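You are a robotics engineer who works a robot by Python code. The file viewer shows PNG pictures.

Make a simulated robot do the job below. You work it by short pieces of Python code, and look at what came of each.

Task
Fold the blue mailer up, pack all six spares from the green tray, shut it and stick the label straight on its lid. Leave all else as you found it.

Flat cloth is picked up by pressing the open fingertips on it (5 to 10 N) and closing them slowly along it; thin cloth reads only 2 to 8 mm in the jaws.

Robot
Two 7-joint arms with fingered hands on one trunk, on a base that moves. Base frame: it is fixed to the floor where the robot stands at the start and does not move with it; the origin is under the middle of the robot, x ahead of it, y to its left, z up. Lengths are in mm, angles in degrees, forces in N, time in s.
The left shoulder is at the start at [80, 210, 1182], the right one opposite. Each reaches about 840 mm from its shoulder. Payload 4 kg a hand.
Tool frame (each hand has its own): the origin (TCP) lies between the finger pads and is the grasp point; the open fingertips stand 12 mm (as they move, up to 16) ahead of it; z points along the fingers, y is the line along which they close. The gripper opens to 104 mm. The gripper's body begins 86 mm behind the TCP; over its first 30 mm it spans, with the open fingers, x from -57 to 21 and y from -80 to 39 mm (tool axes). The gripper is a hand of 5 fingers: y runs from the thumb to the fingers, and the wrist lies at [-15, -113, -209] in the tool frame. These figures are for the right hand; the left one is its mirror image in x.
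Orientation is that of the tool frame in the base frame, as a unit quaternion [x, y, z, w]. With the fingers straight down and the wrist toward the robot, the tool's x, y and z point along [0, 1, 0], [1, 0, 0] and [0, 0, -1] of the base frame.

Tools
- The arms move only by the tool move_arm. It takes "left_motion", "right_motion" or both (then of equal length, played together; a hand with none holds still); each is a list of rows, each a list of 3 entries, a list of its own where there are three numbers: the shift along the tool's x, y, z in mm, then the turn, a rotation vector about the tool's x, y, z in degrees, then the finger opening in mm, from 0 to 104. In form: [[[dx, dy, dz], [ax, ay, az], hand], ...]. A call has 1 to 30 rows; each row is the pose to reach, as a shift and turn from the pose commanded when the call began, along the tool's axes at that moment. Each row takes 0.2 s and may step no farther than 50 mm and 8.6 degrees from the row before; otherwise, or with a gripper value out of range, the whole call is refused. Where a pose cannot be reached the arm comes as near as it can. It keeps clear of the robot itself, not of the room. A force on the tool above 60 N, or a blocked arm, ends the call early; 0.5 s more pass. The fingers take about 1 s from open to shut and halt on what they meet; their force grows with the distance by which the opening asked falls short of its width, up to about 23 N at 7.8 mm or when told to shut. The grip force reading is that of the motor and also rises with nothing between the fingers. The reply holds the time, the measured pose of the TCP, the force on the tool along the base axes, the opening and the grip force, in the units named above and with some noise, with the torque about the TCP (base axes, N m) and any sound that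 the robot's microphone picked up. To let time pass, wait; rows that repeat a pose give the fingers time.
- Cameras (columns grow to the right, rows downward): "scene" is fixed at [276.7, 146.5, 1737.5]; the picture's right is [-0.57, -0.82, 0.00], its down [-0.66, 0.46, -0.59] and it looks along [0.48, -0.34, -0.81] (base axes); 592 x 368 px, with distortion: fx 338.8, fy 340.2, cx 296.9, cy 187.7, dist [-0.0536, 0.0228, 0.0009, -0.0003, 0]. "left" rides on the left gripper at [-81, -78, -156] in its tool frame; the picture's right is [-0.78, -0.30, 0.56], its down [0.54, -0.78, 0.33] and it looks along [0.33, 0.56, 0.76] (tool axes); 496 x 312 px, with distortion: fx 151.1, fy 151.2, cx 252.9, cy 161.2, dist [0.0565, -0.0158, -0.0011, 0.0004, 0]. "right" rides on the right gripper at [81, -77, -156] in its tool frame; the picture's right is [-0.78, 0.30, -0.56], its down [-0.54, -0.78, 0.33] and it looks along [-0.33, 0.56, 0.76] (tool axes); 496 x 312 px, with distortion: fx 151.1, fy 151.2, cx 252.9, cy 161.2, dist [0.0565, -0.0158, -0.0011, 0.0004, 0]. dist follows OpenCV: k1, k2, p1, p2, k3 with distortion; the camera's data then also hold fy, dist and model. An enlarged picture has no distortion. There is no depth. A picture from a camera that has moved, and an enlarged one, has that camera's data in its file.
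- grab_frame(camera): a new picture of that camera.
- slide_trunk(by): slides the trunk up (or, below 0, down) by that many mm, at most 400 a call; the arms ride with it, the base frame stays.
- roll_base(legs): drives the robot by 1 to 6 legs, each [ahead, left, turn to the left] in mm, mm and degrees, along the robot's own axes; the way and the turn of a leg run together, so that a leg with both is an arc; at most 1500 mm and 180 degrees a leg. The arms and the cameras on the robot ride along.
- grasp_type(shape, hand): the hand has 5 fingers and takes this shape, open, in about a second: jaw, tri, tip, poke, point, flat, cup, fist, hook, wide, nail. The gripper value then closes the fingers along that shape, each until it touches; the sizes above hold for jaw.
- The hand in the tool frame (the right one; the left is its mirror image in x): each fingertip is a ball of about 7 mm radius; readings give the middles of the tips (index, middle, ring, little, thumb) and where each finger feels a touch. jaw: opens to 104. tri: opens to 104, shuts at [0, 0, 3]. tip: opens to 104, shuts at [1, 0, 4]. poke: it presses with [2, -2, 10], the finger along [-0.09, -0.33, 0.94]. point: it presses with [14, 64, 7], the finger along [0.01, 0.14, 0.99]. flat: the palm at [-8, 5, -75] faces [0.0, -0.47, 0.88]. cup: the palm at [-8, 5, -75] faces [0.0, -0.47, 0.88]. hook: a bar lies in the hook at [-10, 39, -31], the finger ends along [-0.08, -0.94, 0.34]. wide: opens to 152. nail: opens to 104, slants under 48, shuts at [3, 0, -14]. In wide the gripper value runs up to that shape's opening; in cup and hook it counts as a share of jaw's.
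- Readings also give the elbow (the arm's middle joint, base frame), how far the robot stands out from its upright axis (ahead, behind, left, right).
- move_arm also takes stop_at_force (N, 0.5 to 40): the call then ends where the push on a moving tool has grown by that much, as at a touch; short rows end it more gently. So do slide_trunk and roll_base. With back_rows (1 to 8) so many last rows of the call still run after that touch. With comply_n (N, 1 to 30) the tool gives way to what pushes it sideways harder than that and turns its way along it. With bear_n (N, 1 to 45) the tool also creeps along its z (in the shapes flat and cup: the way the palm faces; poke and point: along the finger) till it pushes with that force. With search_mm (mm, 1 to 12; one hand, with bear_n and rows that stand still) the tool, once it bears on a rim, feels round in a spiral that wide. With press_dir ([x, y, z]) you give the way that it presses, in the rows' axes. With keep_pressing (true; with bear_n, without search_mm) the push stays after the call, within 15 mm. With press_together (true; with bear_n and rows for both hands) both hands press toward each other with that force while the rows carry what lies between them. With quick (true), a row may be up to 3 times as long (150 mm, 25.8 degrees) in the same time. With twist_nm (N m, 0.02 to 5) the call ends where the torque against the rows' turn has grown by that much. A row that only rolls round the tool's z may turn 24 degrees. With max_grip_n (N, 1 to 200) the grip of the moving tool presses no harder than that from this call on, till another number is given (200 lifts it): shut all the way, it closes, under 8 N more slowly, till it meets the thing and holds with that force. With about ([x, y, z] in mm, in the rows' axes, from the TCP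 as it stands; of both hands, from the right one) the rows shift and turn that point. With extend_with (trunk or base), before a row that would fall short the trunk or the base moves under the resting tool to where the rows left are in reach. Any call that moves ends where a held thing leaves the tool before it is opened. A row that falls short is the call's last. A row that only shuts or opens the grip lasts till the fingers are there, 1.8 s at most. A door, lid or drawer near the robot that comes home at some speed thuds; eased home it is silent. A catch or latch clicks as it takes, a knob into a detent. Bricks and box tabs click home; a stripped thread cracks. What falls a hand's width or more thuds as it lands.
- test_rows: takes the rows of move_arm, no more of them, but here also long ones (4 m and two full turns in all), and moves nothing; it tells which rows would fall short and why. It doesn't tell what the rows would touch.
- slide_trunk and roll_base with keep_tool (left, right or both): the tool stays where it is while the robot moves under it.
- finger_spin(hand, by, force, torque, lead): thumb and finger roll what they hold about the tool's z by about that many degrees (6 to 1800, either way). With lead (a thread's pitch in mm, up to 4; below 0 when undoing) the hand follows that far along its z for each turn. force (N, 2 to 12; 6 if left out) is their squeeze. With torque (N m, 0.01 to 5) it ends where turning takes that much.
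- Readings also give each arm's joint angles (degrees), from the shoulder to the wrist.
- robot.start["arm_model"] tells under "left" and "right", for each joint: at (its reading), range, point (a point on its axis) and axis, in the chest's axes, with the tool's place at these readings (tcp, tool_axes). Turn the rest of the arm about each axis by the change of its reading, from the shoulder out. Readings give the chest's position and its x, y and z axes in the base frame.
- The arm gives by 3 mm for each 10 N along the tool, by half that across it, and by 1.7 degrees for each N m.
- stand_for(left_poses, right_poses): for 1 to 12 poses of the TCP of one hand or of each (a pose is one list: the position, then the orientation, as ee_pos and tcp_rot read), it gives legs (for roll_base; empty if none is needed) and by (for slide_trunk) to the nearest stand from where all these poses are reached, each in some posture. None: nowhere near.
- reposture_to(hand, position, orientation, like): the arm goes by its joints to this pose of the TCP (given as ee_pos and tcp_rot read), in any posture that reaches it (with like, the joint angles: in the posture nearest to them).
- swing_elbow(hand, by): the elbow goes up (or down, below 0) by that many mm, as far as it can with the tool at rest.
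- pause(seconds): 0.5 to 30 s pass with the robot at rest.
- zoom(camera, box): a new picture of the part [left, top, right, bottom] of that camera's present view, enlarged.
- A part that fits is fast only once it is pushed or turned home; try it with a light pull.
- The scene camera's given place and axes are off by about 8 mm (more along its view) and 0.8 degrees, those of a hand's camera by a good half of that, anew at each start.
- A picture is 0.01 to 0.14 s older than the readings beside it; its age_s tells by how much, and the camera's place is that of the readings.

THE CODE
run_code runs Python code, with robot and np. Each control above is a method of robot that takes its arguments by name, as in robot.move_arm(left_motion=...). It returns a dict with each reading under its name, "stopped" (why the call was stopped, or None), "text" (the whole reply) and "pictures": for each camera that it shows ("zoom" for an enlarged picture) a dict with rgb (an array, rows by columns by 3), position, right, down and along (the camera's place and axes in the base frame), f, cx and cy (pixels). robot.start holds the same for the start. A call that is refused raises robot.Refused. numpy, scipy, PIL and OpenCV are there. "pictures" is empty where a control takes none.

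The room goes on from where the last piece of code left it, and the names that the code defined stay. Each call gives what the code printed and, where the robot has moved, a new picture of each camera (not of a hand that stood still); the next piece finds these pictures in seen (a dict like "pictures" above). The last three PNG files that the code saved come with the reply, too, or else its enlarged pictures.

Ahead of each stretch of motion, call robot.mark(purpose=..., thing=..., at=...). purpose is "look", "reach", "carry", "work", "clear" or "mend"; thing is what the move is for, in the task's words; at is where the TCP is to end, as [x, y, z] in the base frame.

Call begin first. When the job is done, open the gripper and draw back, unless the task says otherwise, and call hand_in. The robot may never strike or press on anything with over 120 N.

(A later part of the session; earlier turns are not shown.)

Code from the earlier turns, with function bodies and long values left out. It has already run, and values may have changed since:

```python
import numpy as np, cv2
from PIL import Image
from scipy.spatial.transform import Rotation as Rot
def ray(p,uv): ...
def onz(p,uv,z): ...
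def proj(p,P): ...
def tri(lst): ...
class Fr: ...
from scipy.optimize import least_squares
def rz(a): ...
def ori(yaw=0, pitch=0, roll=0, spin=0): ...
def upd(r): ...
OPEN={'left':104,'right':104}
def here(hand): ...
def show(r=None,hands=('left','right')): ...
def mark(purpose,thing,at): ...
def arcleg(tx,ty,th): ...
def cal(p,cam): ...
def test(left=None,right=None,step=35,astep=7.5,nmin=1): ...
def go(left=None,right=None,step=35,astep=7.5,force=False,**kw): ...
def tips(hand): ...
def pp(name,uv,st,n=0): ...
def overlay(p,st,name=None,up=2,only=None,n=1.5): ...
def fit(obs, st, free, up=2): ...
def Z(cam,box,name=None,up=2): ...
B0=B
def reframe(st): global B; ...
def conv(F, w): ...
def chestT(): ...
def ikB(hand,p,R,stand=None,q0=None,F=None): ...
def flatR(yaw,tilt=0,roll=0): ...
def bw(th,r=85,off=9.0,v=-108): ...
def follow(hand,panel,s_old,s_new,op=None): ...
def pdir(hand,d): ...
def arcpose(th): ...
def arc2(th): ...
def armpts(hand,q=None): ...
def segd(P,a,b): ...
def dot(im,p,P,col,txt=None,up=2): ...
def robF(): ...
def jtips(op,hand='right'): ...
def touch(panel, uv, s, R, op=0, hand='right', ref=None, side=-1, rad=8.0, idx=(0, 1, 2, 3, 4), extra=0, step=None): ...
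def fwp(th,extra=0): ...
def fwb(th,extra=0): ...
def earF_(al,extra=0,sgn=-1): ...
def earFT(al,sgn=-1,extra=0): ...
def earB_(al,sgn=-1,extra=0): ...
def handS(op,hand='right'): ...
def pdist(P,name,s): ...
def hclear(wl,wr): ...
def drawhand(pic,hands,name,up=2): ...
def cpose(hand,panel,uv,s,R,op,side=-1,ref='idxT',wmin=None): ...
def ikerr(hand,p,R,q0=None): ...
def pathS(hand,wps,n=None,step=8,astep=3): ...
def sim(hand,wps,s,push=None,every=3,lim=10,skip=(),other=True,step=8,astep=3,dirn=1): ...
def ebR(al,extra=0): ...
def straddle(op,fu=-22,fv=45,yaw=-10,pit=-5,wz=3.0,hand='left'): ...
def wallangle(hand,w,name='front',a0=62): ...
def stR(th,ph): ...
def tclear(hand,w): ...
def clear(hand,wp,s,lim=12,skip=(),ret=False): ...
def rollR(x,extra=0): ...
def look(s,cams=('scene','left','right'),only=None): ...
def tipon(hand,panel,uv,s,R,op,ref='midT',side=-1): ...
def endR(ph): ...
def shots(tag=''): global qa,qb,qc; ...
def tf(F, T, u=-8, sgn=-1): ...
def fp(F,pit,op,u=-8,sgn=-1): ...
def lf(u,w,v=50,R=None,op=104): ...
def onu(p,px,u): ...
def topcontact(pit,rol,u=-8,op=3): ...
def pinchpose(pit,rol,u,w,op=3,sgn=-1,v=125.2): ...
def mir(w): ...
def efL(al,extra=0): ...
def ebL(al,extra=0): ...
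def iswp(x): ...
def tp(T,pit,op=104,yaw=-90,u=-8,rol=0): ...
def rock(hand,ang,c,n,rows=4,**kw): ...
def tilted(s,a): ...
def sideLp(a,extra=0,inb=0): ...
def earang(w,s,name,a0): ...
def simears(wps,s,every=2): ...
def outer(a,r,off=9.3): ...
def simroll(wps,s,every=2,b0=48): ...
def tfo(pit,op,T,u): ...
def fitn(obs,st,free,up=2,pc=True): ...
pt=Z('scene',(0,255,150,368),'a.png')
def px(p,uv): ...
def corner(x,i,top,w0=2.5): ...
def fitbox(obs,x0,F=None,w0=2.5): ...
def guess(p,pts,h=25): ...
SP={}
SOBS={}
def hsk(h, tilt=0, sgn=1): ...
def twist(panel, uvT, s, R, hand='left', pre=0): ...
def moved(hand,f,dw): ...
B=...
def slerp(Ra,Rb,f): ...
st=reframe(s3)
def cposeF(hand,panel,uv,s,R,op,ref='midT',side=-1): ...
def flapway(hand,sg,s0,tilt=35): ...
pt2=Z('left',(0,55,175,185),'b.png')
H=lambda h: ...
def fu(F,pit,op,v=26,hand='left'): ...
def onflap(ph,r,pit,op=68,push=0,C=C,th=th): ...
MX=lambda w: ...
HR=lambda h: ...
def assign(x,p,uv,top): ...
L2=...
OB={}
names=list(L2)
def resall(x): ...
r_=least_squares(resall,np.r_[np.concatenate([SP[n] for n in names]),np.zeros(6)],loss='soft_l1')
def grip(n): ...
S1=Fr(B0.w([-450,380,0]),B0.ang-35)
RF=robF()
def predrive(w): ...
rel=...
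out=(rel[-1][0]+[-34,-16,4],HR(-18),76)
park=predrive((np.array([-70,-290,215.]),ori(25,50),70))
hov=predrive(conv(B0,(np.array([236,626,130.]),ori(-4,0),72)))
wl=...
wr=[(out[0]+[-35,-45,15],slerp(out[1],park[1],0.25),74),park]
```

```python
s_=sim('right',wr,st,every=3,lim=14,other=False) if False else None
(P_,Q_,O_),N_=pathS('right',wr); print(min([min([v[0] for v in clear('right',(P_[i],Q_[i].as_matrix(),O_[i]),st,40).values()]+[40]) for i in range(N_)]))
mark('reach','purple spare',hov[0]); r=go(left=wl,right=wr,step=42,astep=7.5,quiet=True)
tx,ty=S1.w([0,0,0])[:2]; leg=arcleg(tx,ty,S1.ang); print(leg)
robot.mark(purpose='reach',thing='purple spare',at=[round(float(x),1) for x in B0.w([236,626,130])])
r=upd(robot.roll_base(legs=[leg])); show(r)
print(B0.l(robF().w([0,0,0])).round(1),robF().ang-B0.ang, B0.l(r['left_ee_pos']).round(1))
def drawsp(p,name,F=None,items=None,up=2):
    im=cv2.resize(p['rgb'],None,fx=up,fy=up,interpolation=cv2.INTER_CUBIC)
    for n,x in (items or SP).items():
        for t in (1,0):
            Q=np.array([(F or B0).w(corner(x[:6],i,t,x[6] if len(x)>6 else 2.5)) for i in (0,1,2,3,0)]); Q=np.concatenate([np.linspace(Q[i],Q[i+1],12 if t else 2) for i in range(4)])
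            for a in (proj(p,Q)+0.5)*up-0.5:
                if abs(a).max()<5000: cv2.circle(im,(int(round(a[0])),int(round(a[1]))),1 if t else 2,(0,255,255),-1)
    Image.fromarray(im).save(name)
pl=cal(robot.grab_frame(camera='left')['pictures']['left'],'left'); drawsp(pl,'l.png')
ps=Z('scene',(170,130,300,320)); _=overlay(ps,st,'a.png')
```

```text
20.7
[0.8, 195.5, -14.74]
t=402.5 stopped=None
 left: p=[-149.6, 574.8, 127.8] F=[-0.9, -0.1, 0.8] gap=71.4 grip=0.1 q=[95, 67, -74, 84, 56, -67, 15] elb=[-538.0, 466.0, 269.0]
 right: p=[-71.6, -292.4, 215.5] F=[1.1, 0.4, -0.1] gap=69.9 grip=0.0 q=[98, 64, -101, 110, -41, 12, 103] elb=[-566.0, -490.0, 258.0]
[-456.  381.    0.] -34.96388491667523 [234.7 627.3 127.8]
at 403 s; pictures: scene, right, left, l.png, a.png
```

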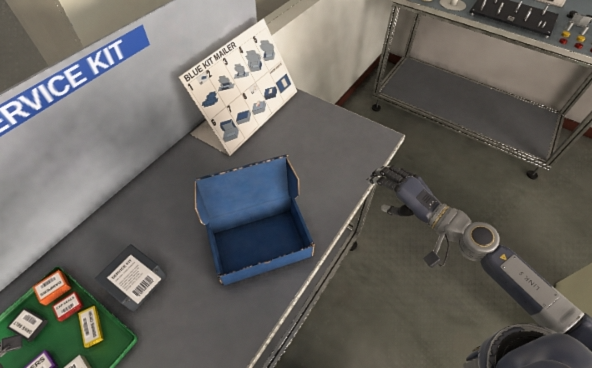

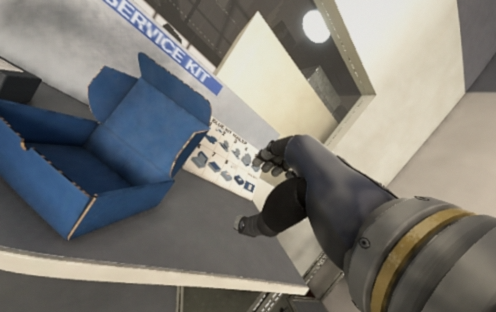

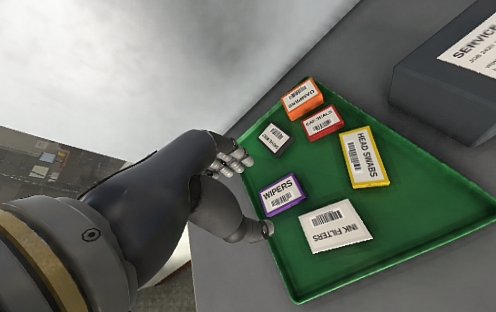

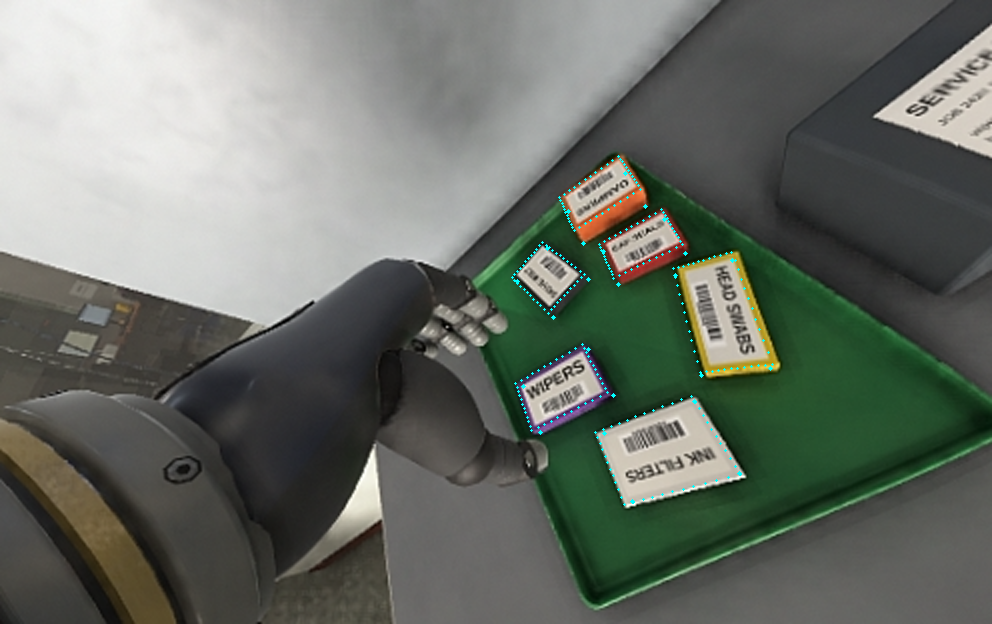

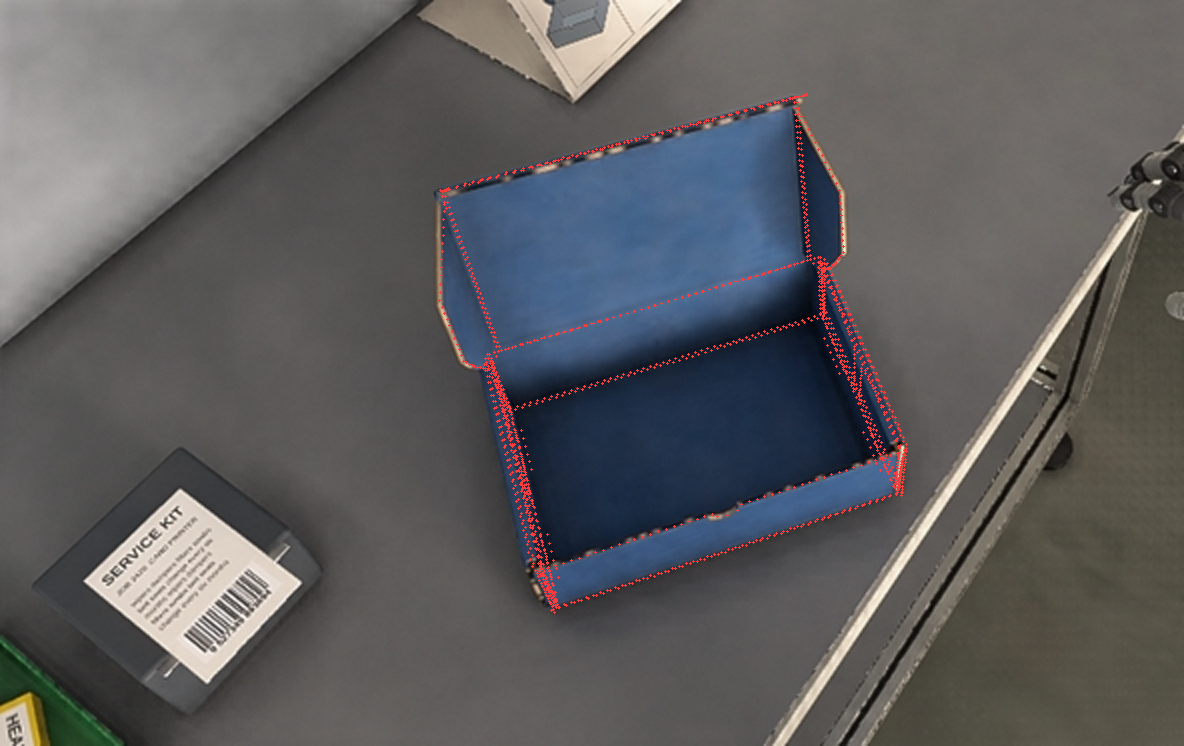

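```python
def b0(p,R,op,*k): return conv(B0,(np.array(p,float),R,op)+k)
def pickpose(n,w,extra,du=0,pit=0):
    a,wd,ln=grip(n); R=ori(a,pit); p=np.r_[SP[n][:2],w]-2*R[:,0]+du*rz(a)[:,0]
    return b0(p,R,float(min(104,wd+extra)))
n='purple'
w=[pickpose(n,62,24),pickpose(n,22,22)+(22,)]
mark('reach','purple spare',pickpose(n,14,22)[0]); r=go(left=w,step=34,quiet=True)
r=go(left=[pickpose(n,11,22)],step=4,stop_at_force=2.5); print(tips('left'))
pl=Z('left',(180,100,380,260)); drawsp(pl,'l.png')
```

```text
t=405.2 stopped=stopped in row 3 (left hand): the force on the tool changed by as much as was asked; the commanded pose now lies on the row's line, as far along as the tool got
 left: p=[-136.7, 593.2, 14.7] F=[-0.8, 0.1, -0.6] gap=70.7 grip=0.1 q=[93, 57, -79, 71, 51, -52, 8] elb=[-526.0, 443.0, 221.0]
 right: p=[-71.5, -292.8, 215.3] F=[0.3, 0.4, -0.7] gap=69.9 grip=0.1 q=[98, 64, -101, 110, -41, 12, 103] elb=[-566.0, -490.0, 258.0]
  | left joints allow a turn about the tool's z of: [70.0, -130.0]
  | stopped in row 3 (left hand): the force on the tool changed by as much as was asked; the commanded pose now lies on the row's line, as far along as the tool got
[[ -97.   609.4   10.9]
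 [-106.2  623.4   10.9]
 [-113.3  638.    14.7]
 [-120.2  652.3   28.8]
 [-173.5  572.3   11.4]]
at 405 s; pictures: scene, left, l.png
```

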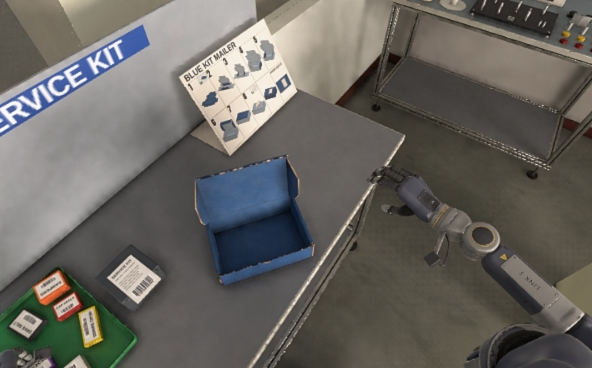

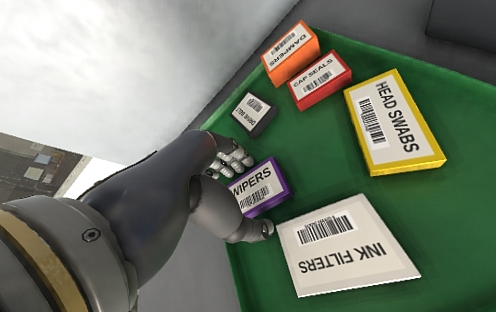

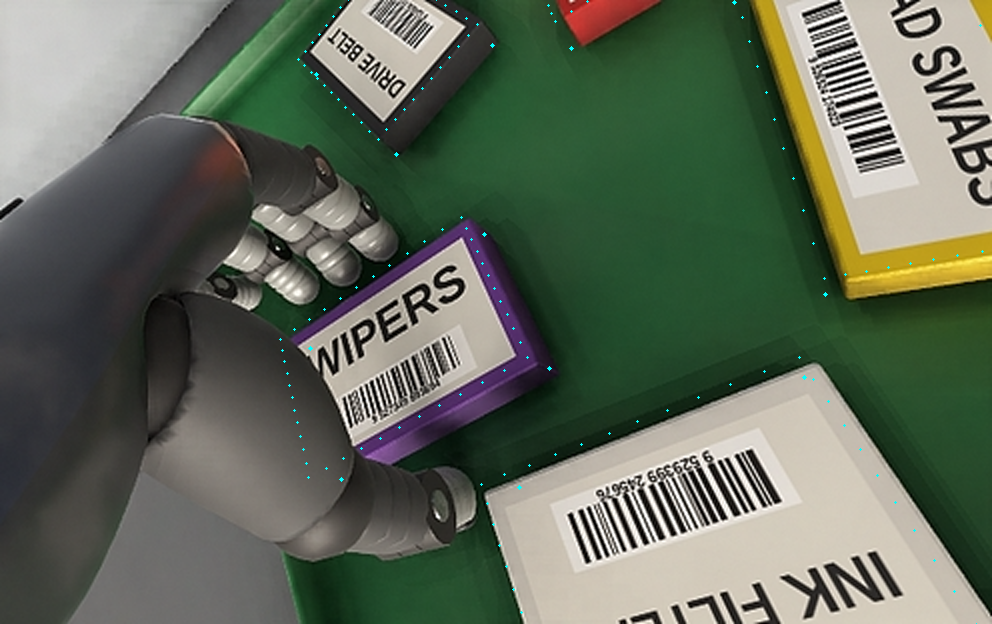

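```python
def shut(hand='left',n=9):
    r=upd(robot.move_arm(**{hand+'_motion':[[[0,0,0],[0,0,0],0]]},max_grip_n=n)); OPEN[hand]=0; show(r,(hand,)); return r
def carry(n,v,wplace,u=0):
    p,R,_=here('left'); a=grip(n)[0]+B0.ang-B.ang; Q=B0.l(B.w(p))
    tgt=np.array([u,v-2,wplace]); far=max(0,grip(n)[1]-50)*0.4
    w=[(p+[0,0,26],R,0,16),b0([Q[0]-0.22*(Q[0]-90),Q[1]-0.12*(Q[1]-370),100],ori(grip(n)[0]*0.9-3),0),b0([115,385,132],ori((grip(n)[0]-34)/2),0),(np.array([-46-far,150,130.]),ori(3,0),0),
       (np.array([u-10,v+12,116.]),ori(0,0),0,30),(tgt+[0,0,45],ori(0,0),0,26),(tgt+[0,0,10],ori(0,0),0,16),(tgt,ori(0,0),0,7)]
    return w
def minclear(hand,w,s,lim=40):
    (P_,Q_,O_),N_=pathS(hand,w); best=(lim,)
    for i in range(N_):
        for k,v in clear(hand,(P_[i],Q_[i].as_matrix(),O_[i]),s,lim,('base','table')).items():
            if v[0]<best[0]: best=(v[0],k,v[1],P_[i].round(0).tolist())
    return best
mark('reach','purple spare',here('left')[0]); r=shut()
print(tips('left'))
w=carry('purple',42,15.5)
print(minclear('left',[(x[0],x[1],50) for x in w],st)); print(test(left=w,step=45))
```

```text
t=406.5 stopped=None
 left: p=[-136.6, 593.3, 15.0] F=[0.2, -0.8, 0.0] gap=47.4 grip=3.1 q=[93, 57, -79, 71, 51, -52, 8] elb=[-526.0, 439.0, 222.0]
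  | left_mean force: [0.43, 0.04, 0.26]
  | left_touch: [[-8.5, 27.0, 8.7], -, [27.3, 21.9, -0.1], -, [0.3, -27.4, 3.0]]
  | right_mean force: [-0.04, 0.13, 0.02]
  | left joints allow a turn about the tool's z of: [70.0, -130.0]
[[-109.2  602.5   10.7]
 [-116.6  618.2   11.2]
 [-125.9  631.7   14.8]
 [-120.1  652.3   27.7]
 [-167.1  575.6   11.8]]
(14.5, 'flL', 'rng1', [-27.0, 99.0, 122.0])
(True, '22 rows: every row is in reach')
at 406 s; pictures: scene, left
```

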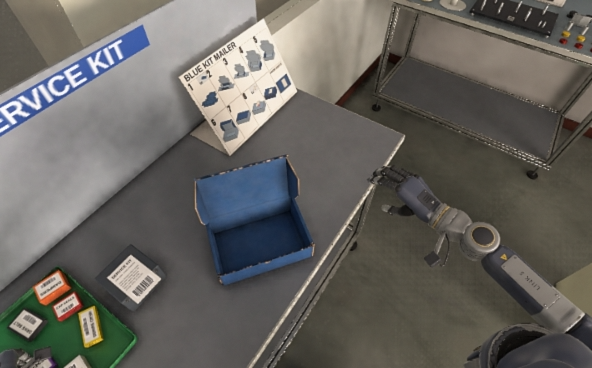

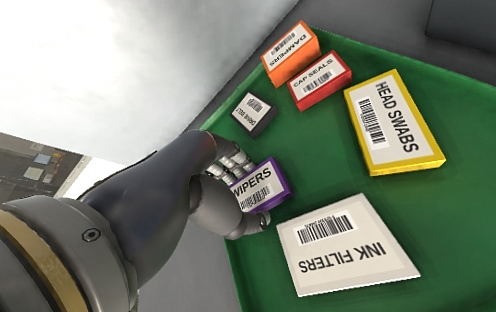

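```python
mark('carry','purple spare',w[-1][0]); r=go(left=w,step=45)
PK={'purple':np.array([0,42,0,49,79,15.7,3])}
pl=Z('left',(150,90,400,280)); drawsp(pl,'l.png',B,PK); print(tips('left'))
```

```text
t=411.8 stopped=None
 left: p=[-0.0, 40.5, 19.3] F=[-0.1, 0.3, 0.3] gap=44.1 grip=9.0 q=[24, 57, -84, 80, 25, -69, 61] elb=[-275.0, 308.0, 223.0]
 right: p=[-71.2, -293.3, 215.6] F=[-0.1, -0.2, 0.0] gap=69.9 grip=0.1 q=[98, 64, -101, 110, -41, 12, 103] elb=[-567.0, -491.0, 258.0]
  | left_touch: [[-5.8, 23.0, 3.5], [10.7, 22.7, 3.2], [27.0, 22.4, 0.6], -, [0.2, -25.8, 2.8]]
  | left joints allow a turn about the tool's z of: [120.0, -100.0]
[[ 28.3  34.3  15.3]
 [ 27.5  51.5  15.7]
 [ 29.2  67.7  18.1]
 [ 43.5  84.1  31.9]
 [-32.5  40.1  16.3]]
at 412 s; pictures: scene, left, l.png
```

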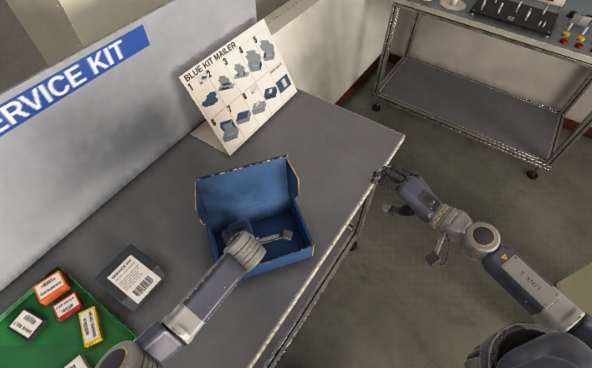

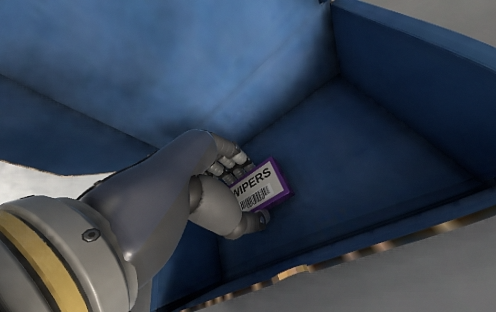

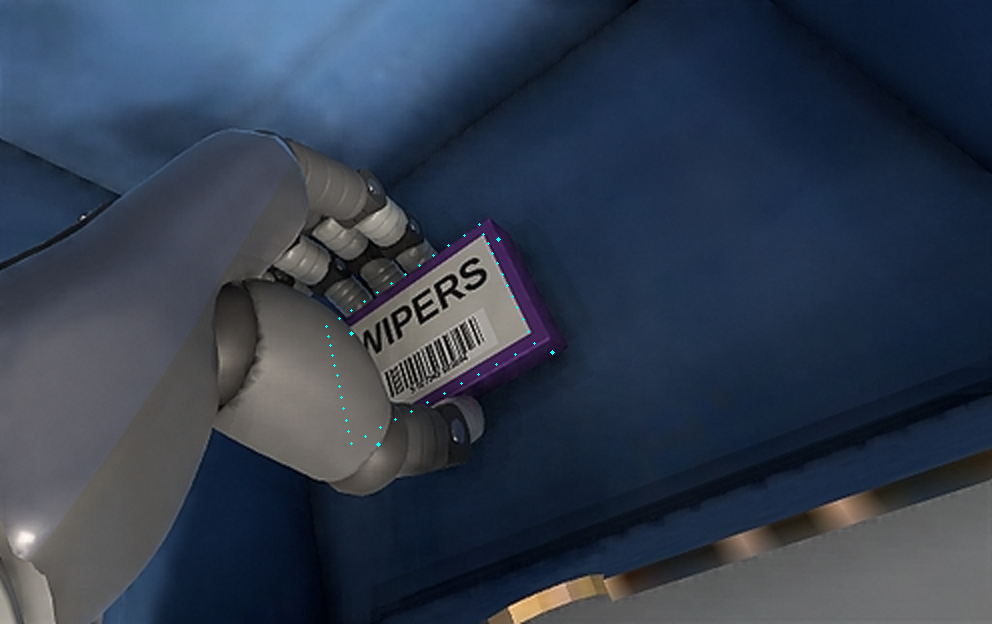

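```python
def setdown(n,wplace,extra=13):
    p,R,_=here('left'); q=np.array([p[0],p[1],wplace]); op=grip(n)[1]+extra
    r=go(left=[(q,R,0)],step=5,quiet=True); f=np.array(r['left_force'])@B.R; print('set',B.l(r['left_ee_pos']).round(1),f.round(1),r['stopped'])
    r=upd(robot.move_arm(left_motion=[[[0,0,0],[0,0,0],float(min(104,op))]])); OPEN['left']=float(min(104,op)); return r
def back(n2,extra=22,wend=14.5,du=0):
    p,R,op=here('left'); op2=float(min(104,grip(n2)[1]+extra)); far=max(0,max(op,op2)-50)*0.45; x=SP[n2]
    return [(p+[0,0,30],R,op,20),(np.array([p[0]-12-far*0.5,p[1]+14,112.]),ori(0,0),op),(np.array([-48-far,150,126.]),ori(3,0),op),b0([115,385,128],ori((grip(n2)[0]-34)/2),(op+op2)/2),
            b0([x[0]-0.2*(x[0]-90),x[1]-0.1*(x[1]-370),98],ori(grip(n2)[0]*0.9-3),op2),pickpose(n2,50,extra,du)+(30,),pickpose(n2,wend+9,extra,du)+(18,)]
r=setdown('purple',14.5)
w=back('white'); print(minclear('left',w,st))
mark('reach','white spare',pickpose('white',17,22)[0]); r=go(left=w,step=45)
print(w[-1][0].round(1)); pl=Z('left',(180,100,380,260)); drawsp(pl,'l.png'); ps=Z('scene',(190,170,300,320)); drawsp(ps,'a.png',B,PK)
```

```text
set [-0.1 40.  15.5] [-0.5  1.4 -0.1] None
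(19.6, 'flL', 'rng1', [-34.0, 95.0, 118.0])
t=417.7 stopped=None
 left: p=[-177.5, 508.8, 22.7] F=[-0.3, 0.4, -0.1] gap=73.1 grip=0.1 q=[106, 53, -89, 93, 44, -57, 15] elb=[-582.0, 418.0, 207.0]
 right: p=[-71.3, -292.2, 215.3] F=[0.3, 0.7, 0.5] gap=69.9 grip=0.0 q=[98, 64, -101, 110, -41, 12, 103] elb=[-564.0, -493.0, 257.0]
  | left joints allow a turn about the tool's z of: [170.0, -100.0]
[-176.   508.7   23.5]
at 418 s; pictures: scene, left, l.png, a.png
```

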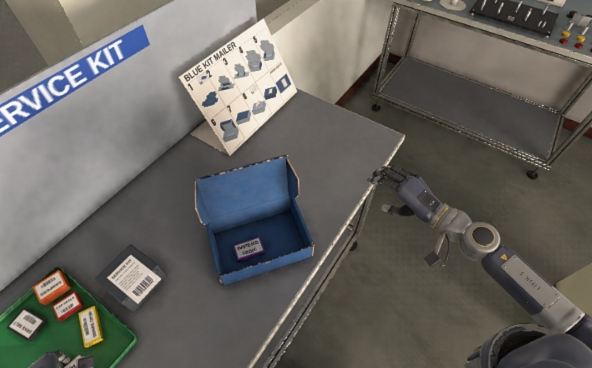

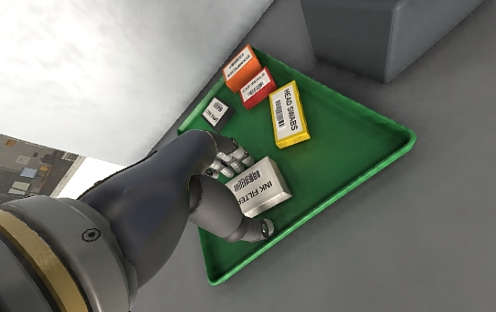

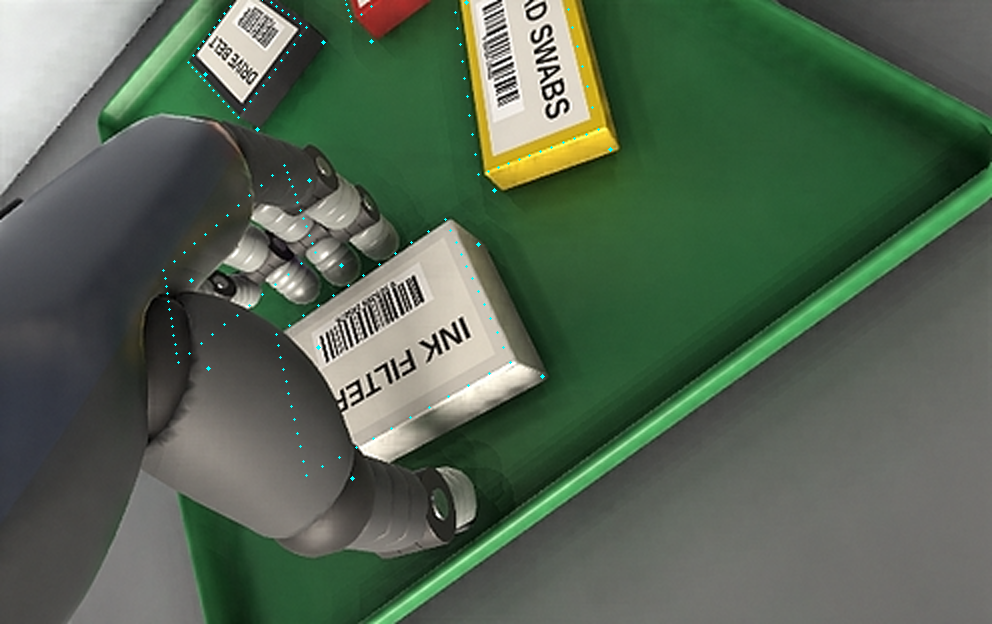

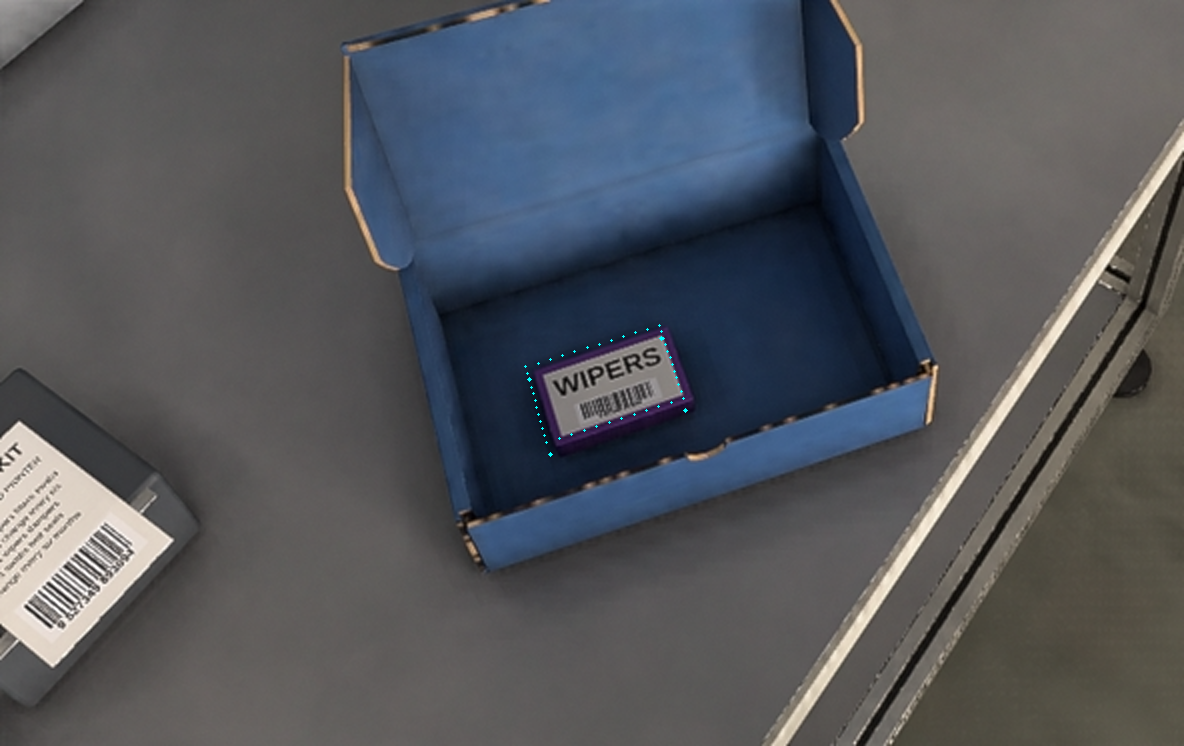

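```python
def take(n,w,du=0):
    p,R,op=here('left'); q=np.array([p[0],p[1],w])
    if p[2]-w>6: go(left=[(q+[0,0,1.5],R,op)],step=6,quiet=True)
    p,R,op=here('left'); d=(R.T@(q-p)).round(2).tolist()
    r=upd(robot.move_arm(left_motion=[[d,[0,0,0],0]]*2,max_grip_n=9)); OPEN['left']=0; show(r,('left',)); return r
def held(r,n): return abs(r['left_finger_gap']-grip(n)[1])<9 and not r['stopped']
r=take('white',18.5); WP={'white':B.l(r['left_ee_pos'])[2]-3}
if held(r,'white'):
    w=carry('white',42,18.7+WP['white'])[:-1]
    mark('carry','white spare',w[-1][0]-[0,0,10]); r=go(left=w,step=45)
    PK['purple'][1]=38; PK['white']=np.array([0,38,0,50,74,23,18.7+10])
    pl=Z('left',(150,90,400,280)); drawsp(pl,'l.png',B,PK)
```

```text
t=419.3 stopped=None
 left: p=[-177.0, 507.6, 18.1] F=[0.0, 0.2, 0.6] gap=45.6 grip=4.1 q=[106, 53, -90, 93, 44, -56, 15] elb=[-584.0, 414.0, 208.0]
  | left_touch: [[-5.7, 20.5, 5.2], -, -, -, [-0.8, -29.8, 3.8]]
  | left joints allow a turn about the tool's z of: [160.0, -100.0]
t=424.2 stopped=None
 left: p=[1.9, 38.9, 44.6] F=[0.5, 0.0, -1.4] gap=42.4 grip=8.7 q=[24, 60, -83, 82, 27, -72, 61] elb=[-268.0, 311.0, 234.0]
 right: p=[-71.4, -294.0, 215.1] F=[0.2, -0.5, -0.7] gap=69.9 grip=0.0 q=[98, 64, -101, 110, -41, 12, 103] elb=[-565.0, -493.0, 258.0]
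  | left_touch: [[-6.2, 22.1, 4.1], [10.8, 22.7, 3.7], [26.5, 20.3, 0.8], [40.1, 20.1, -11.5], [0.5, -29.1, 3.2]]
  | left joints allow a turn about the tool's z of: [120.0, -110.0]
at 424 s; pictures: scene, left, l.png
```

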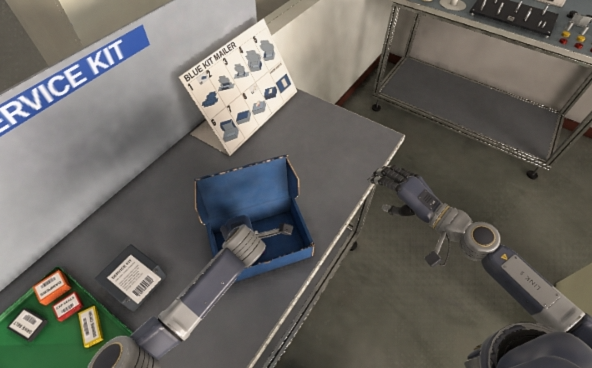

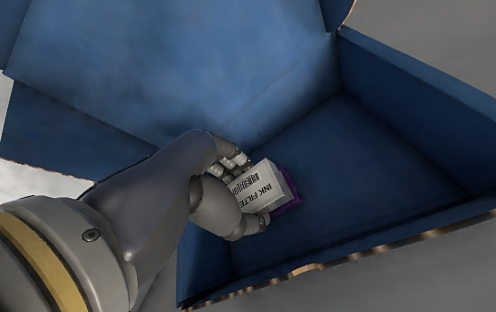

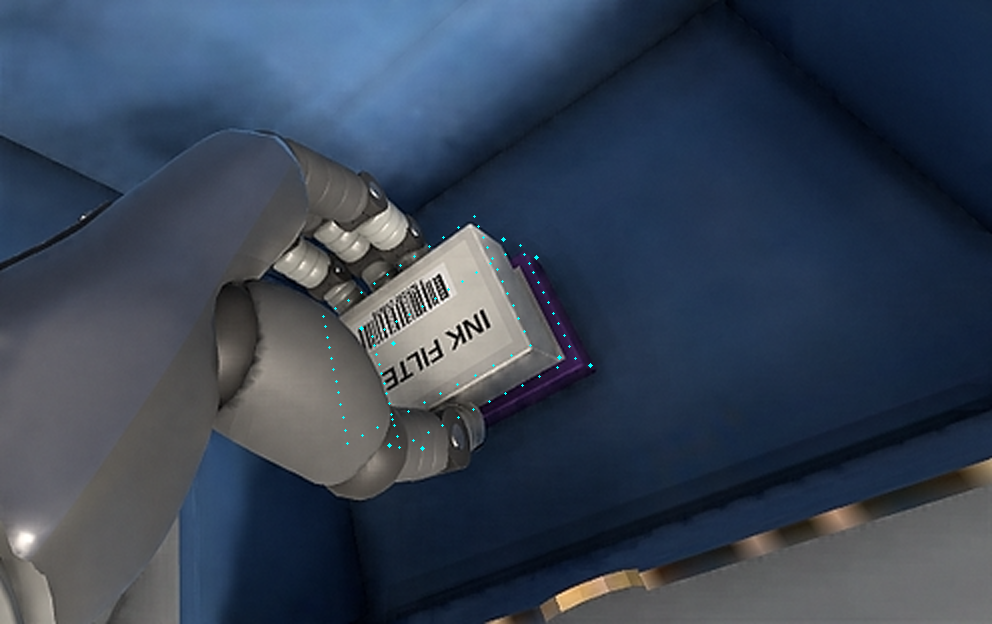

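```python
r=setdown('white',18.7+WP['white']-0.5); PK['white'][6]=18.7
w=back('red',extra=15,wend=24,du=-3); print(minclear('left',w,st))
mark('reach','red spare',pickpose('red',14.5,15,-3)[0]); r=go(left=w,step=45)
print(w[-1][0].round(1)); pl=Z('left',(180,80,380,260)); drawsp(pl,'l.png'); ps=Z('scene',(190,170,300,320)); drawsp(ps,'a.png',B,PK); print(B0.l(B.w(tips('left'))).round(1))
pt3=Z('scene',(20,255,120,350)); drawsp(pt3,'b.png')
```

```text
set [ 2.  40.6 32. ] [-0.1  0.9  2.4] None
(15.9, 'flL', 'rng1', [-30.0, 94.0, 118.0])
t=430.9 stopped=None
 left: p=[-1.4, 525.9, 32.2] F=[-0.8, 0.1, 1.1] gap=59.1 grip=0.0 q=[67, 63, -74, 55, 54, -50, 9] elb=[-410.0, 443.0, 247.0]
 right: p=[-71.6, -292.7, 215.7] F=[-0.2, 0.6, 0.4] gap=69.9 grip=0.1 q=[98, 63, -101, 110, -42, 12, 102] elb=[-565.0, -492.0, 259.0]
  | left_touch: [-, [11.2, 47.7, 1.6], -, -, -]
  | left joints allow a turn about the tool's z of: [50.0, -90.0]
[ -1.8 523.5  33. ]
[[363.9 489.3  28.4]
 [368.5 505.5  28.4]
 [372.8 522.3  32.3]
 [378.2 536.1  44.7]
 [293.  512.   29.2]]
at 431 s; pictures: scene, left, l.png, a.png, b.png
```

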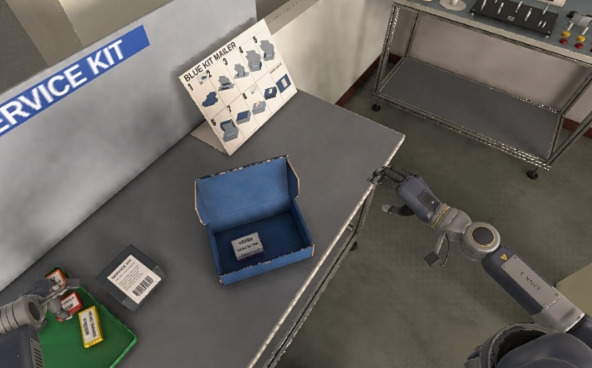

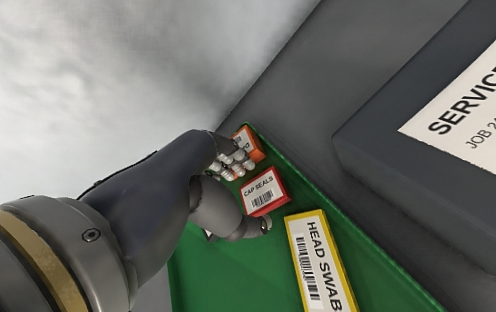

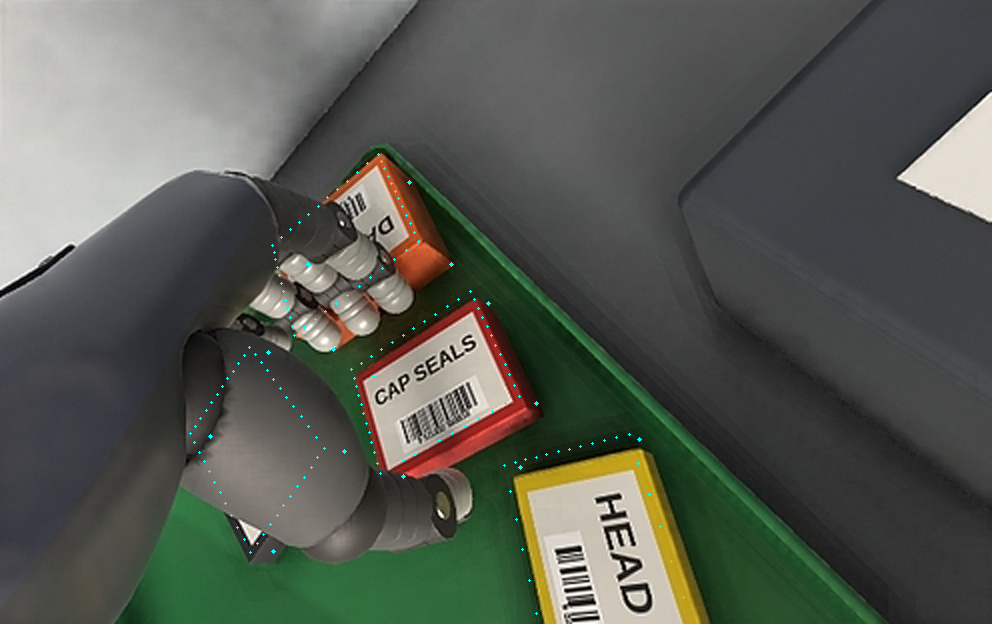

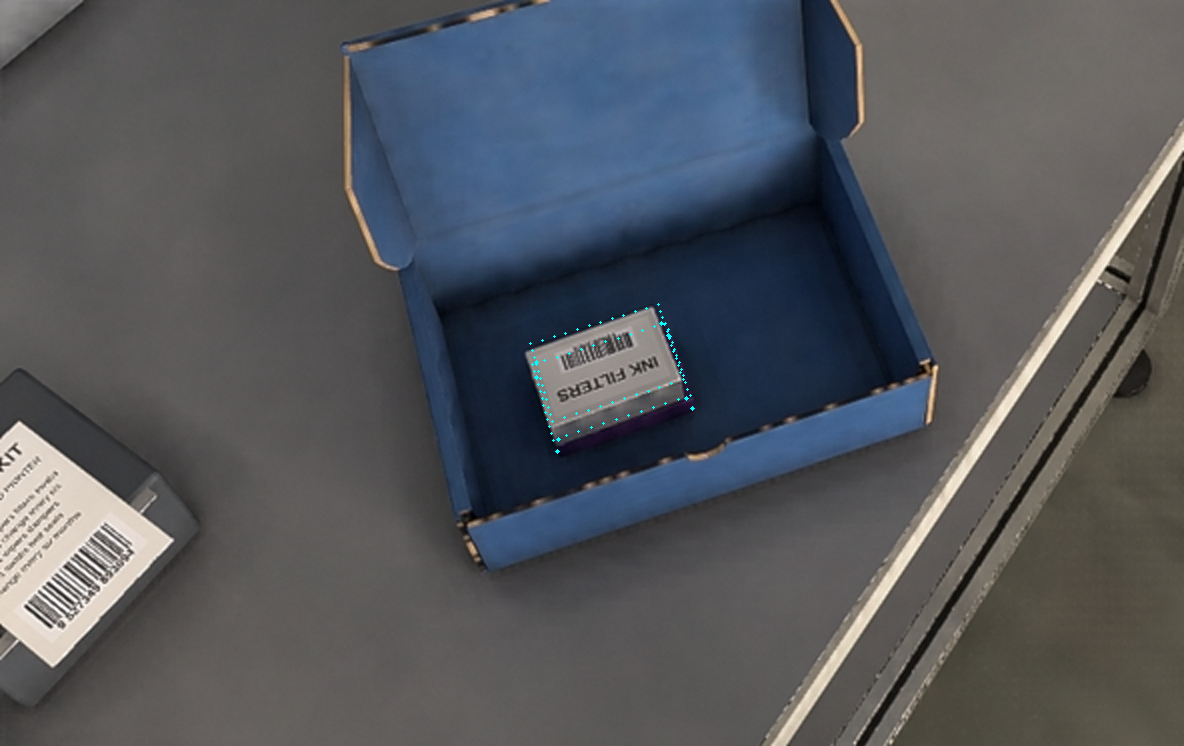

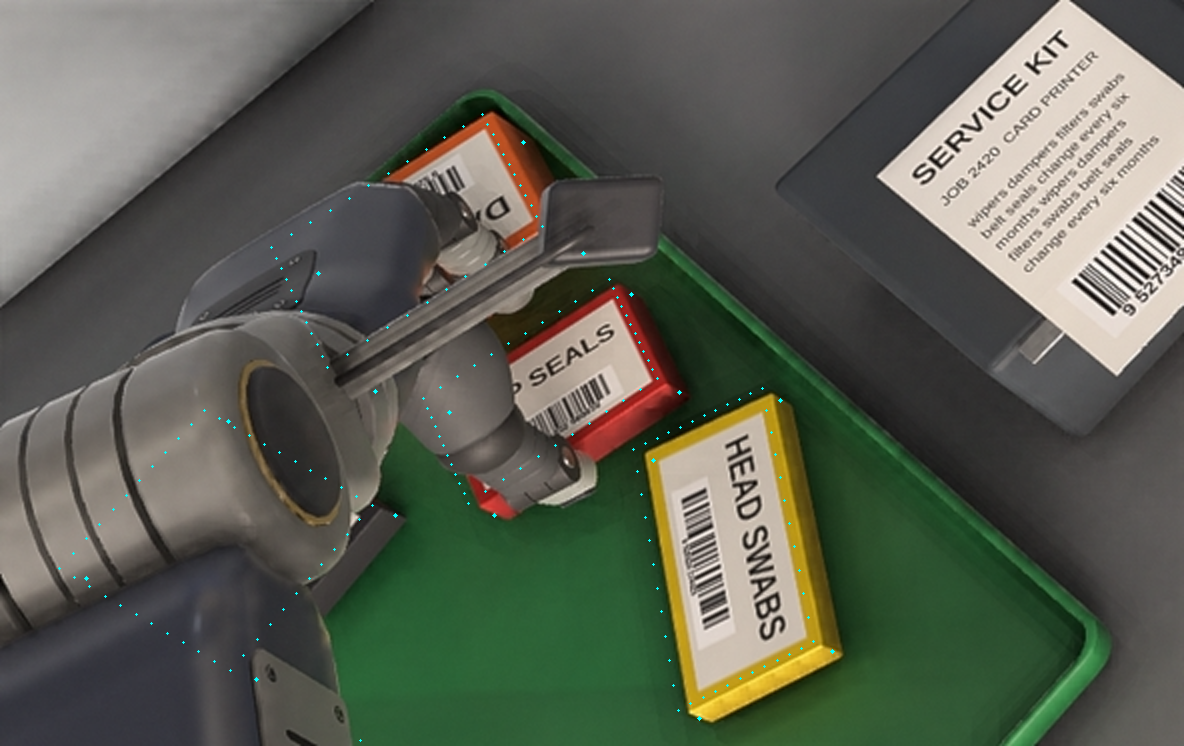

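```python
for n in ('red','orange','yellow','black'): SP[n][:2]+=[-3,-1.5]
p,R,op=here('left'); q=p+R@[0,-5,0]
go(left=[(np.r_[q[:2],28.],R,55),(np.r_[q[:2],15.5],R,55)],step=7,quiet=True); show(None,('left',))
p,R,op=here('left'); d=(R.T@(np.r_[p[:2],14.7]-p)+[0,2.5,0]).round(2).tolist()
r=upd(robot.move_arm(left_motion=[[d,[0,0,0],0]]*2,max_grip_n=9)); OPEN['left']=0; show(r,('left',)); WP['red']=B.l(r['left_ee_pos'])[2]-3
if held(r,'red'):
    w=carry('red',42,41.7+WP['red'],u=-1)[:-1]; w[0]=(w[0][0]+w[0][1]@[0,-3,0],)+w[0][1:]
    w[-2]=(w[-2][0]-[0,0,12],)+w[-2][1:]
    mark('carry','red spare',w[-1][0]-[0,0,10]); r=go(left=w,step=45)
    PK['red']=np.array([-1,40,0,44,60,14.7,41.7+10])
    pl=Z('left',(150,90,400,280)); drawsp(pl,'l.png',B,PK)
    pt3=Z('scene',(0,255,120,350)); drawsp(pt3,'b.png',items={k:SP[k] for k in ('orange','yellow','black')})
```

```text
t=432.0 stopped=None
 left: p=[-6.1, 523.0, 15.5] F=[-0.5, -0.6, 2.7] gap=54.8 grip=0.1 q=[68, 61, -75, 55, 53, -49, 9] elb=[-412.0, 440.0, 238.0]
  | left_touch: [[-10.6, 35.9, 11.9], [6.9, 34.1, 11.7], -, -, -]
  | left joints allow a turn about the tool's z of: [50.0, -90.0]
t=432.9 stopped=None
 left: p=[-3.2, 523.4, 16.5] F=[0.4, 0.2, 1.4] gap=41.3 grip=4.3 q=[67, 62, -74, 55, 53, -49, 9] elb=[-410.0, 438.0, 240.0]
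  | left_touch: [[-7.7, 25.1, 9.4], [10.9, 20.0, 3.5], [27.9, 19.4, -0.4], -, [0.3, -24.6, 2.6]]
  | left joints allow a turn about the tool's z of: [50.0, -90.0]
t=437.6 stopped=None
 left: p=[1.3, 42.5, 64.2] F=[-0.1, -0.1, 0.1] gap=37.5 grip=8.6 q=[25, 61, -81, 83, 29, -74, 59] elb=[-266.0, 312.0, 239.0]
 right: p=[-70.4, -294.0, 214.3] F=[-0.6, 0.2, 1.1] gap=69.9 grip=0.0 q=[98, 64, -101, 110, -41, 12, 102] elb=[-564.0, -494.0, 256.0]
  | left_touch: [[-6.6, 20.9, 3.8], [11.3, 20.8, 4.0], [27.3, 20.8, 0.2], -, [0.4, -24.0, 3.0]]
  | left joints allow a turn about the tool's z of: [130.0, -110.0]
at 438 s; pictures: scene, left, l.png, b.png
```

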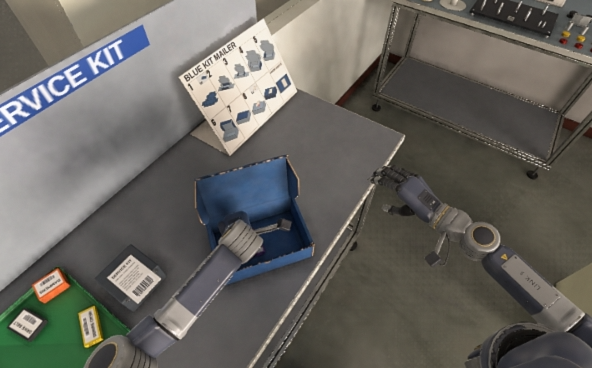

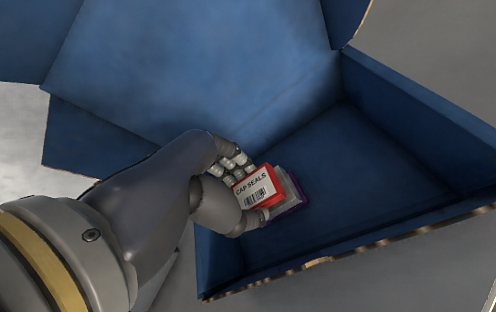

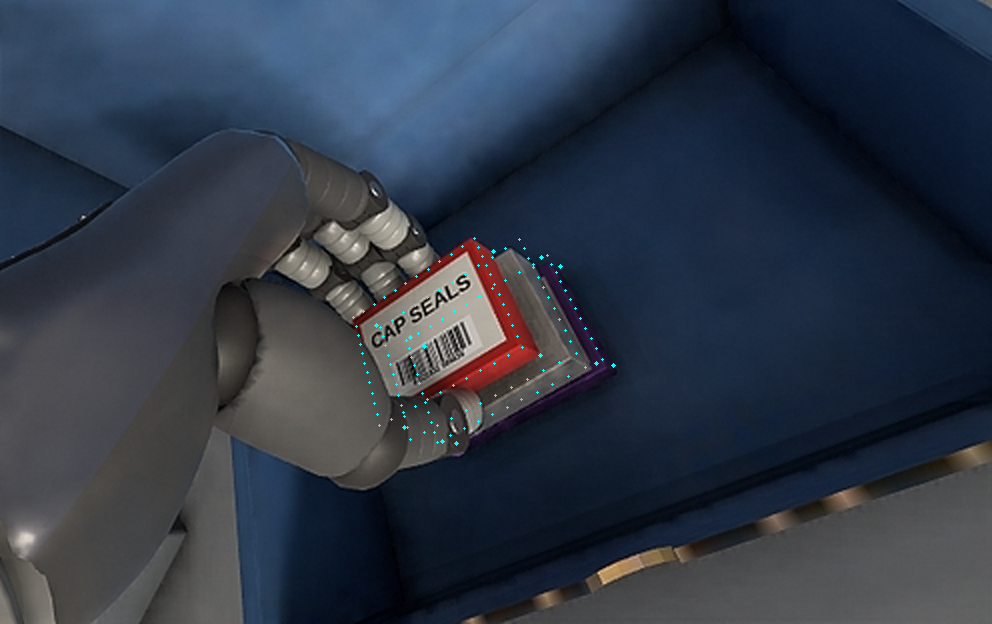

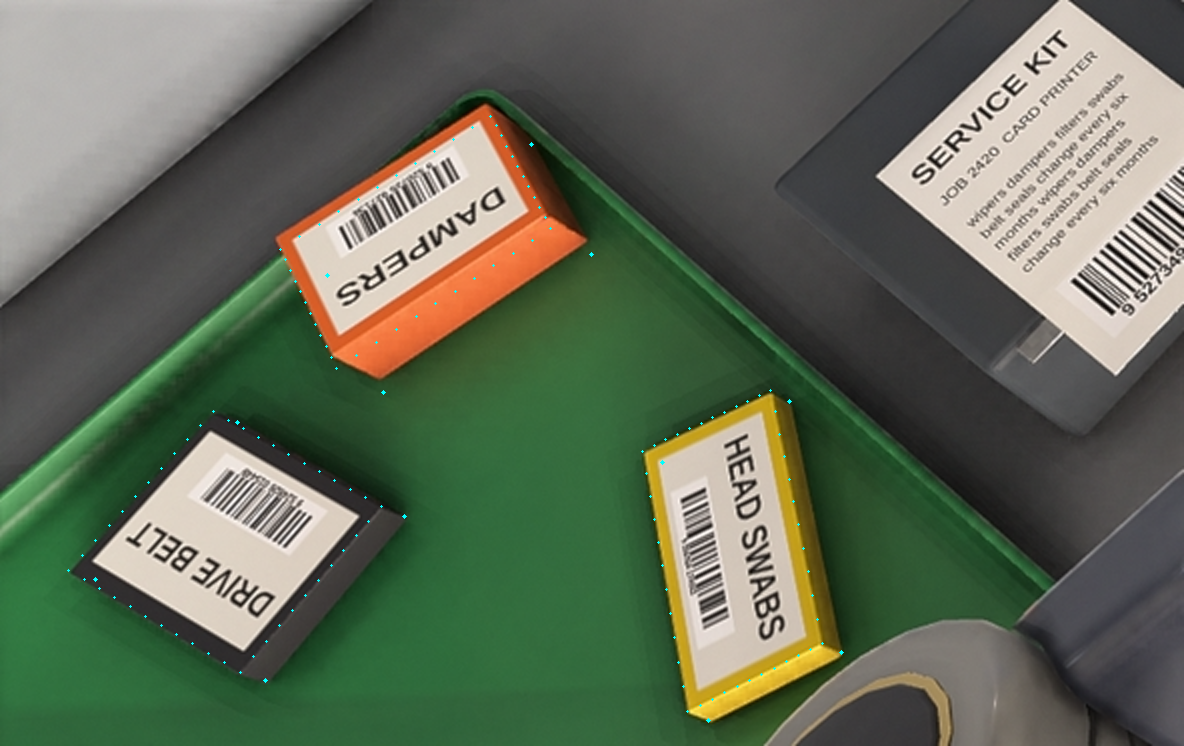

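```python
def setdown(n,wplace,extra=13,d=(0,0)):
    p,R,_=here('left'); q=np.array([p[0]+d[0],p[1]+d[1],wplace]); op=grip(n)[1]+extra
    r=go(left=[(q,R,0)],step=5,quiet=True); f=np.array(r['left_force'])@B.R; print('set',B.l(r['left_ee_pos']).round(1),f.round(1),r['stopped'])
    r=upd(robot.move_arm(left_motion=[[[0,0,0],[0,0,0],float(min(104,op))]])); OPEN['left']=float(min(104,op)); return r
r=setdown('red',41.7+WP['red']-1,d=(-3,-2)); PK['red'][6]=41.7; PK['red'][0]=-2
w=back('black',extra=18,wend=19,du=-2); print(minclear('left',w,st))
mark('reach','black spare',pickpose('black',14.5,18,-2)[0]); r=go(left=w,step=45)
print(w[-1][0].round(1)); pl=Z('left',(180,80,380,260)); drawsp(pl,'l.png',items={k:SP[k] for k in ('orange','yellow','black')}); ps=Z('scene',(190,170,300,320)); drawsp(ps,'a.png',B,PK); print(B0.l(B.w(tips('left'))).round(1))
```

```text
set [-2.2 39.3 56.7] [-1.  -0.7 -0.6] None
(28.3, 'flL', 'rng0', [-40.0, 89.0, 117.0])
t=444.6 stopped=None
 left: p=[-16.0, 617.3, 30.9] F=[0.4, 0.2, 0.4] gap=94.5 grip=0.0 q=[63, 66, -71, 42, 42, -51, 31] elb=[-385.0, 443.0, 260.0]
 right: p=[-71.4, -292.8, 215.6] F=[-1.0, -0.4, 0.6] gap=69.9 grip=0.0 q=[98, 64, -101, 110, -41, 12, 103] elb=[-567.0, -492.0, 258.0]
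  | left joints allow a turn about the tool's z of: [50.0, -50.0]
[-15.6 616.8  28. ]
[[421.8 593.2  26.6]
 [418.6 609.5  27.1]
 [416.1 626.6  31.3]
 [410.  639.2  47.6]
 [316.9 575.4  27.7]]
at 445 s; pictures: scene, left, l.png, a.png
```

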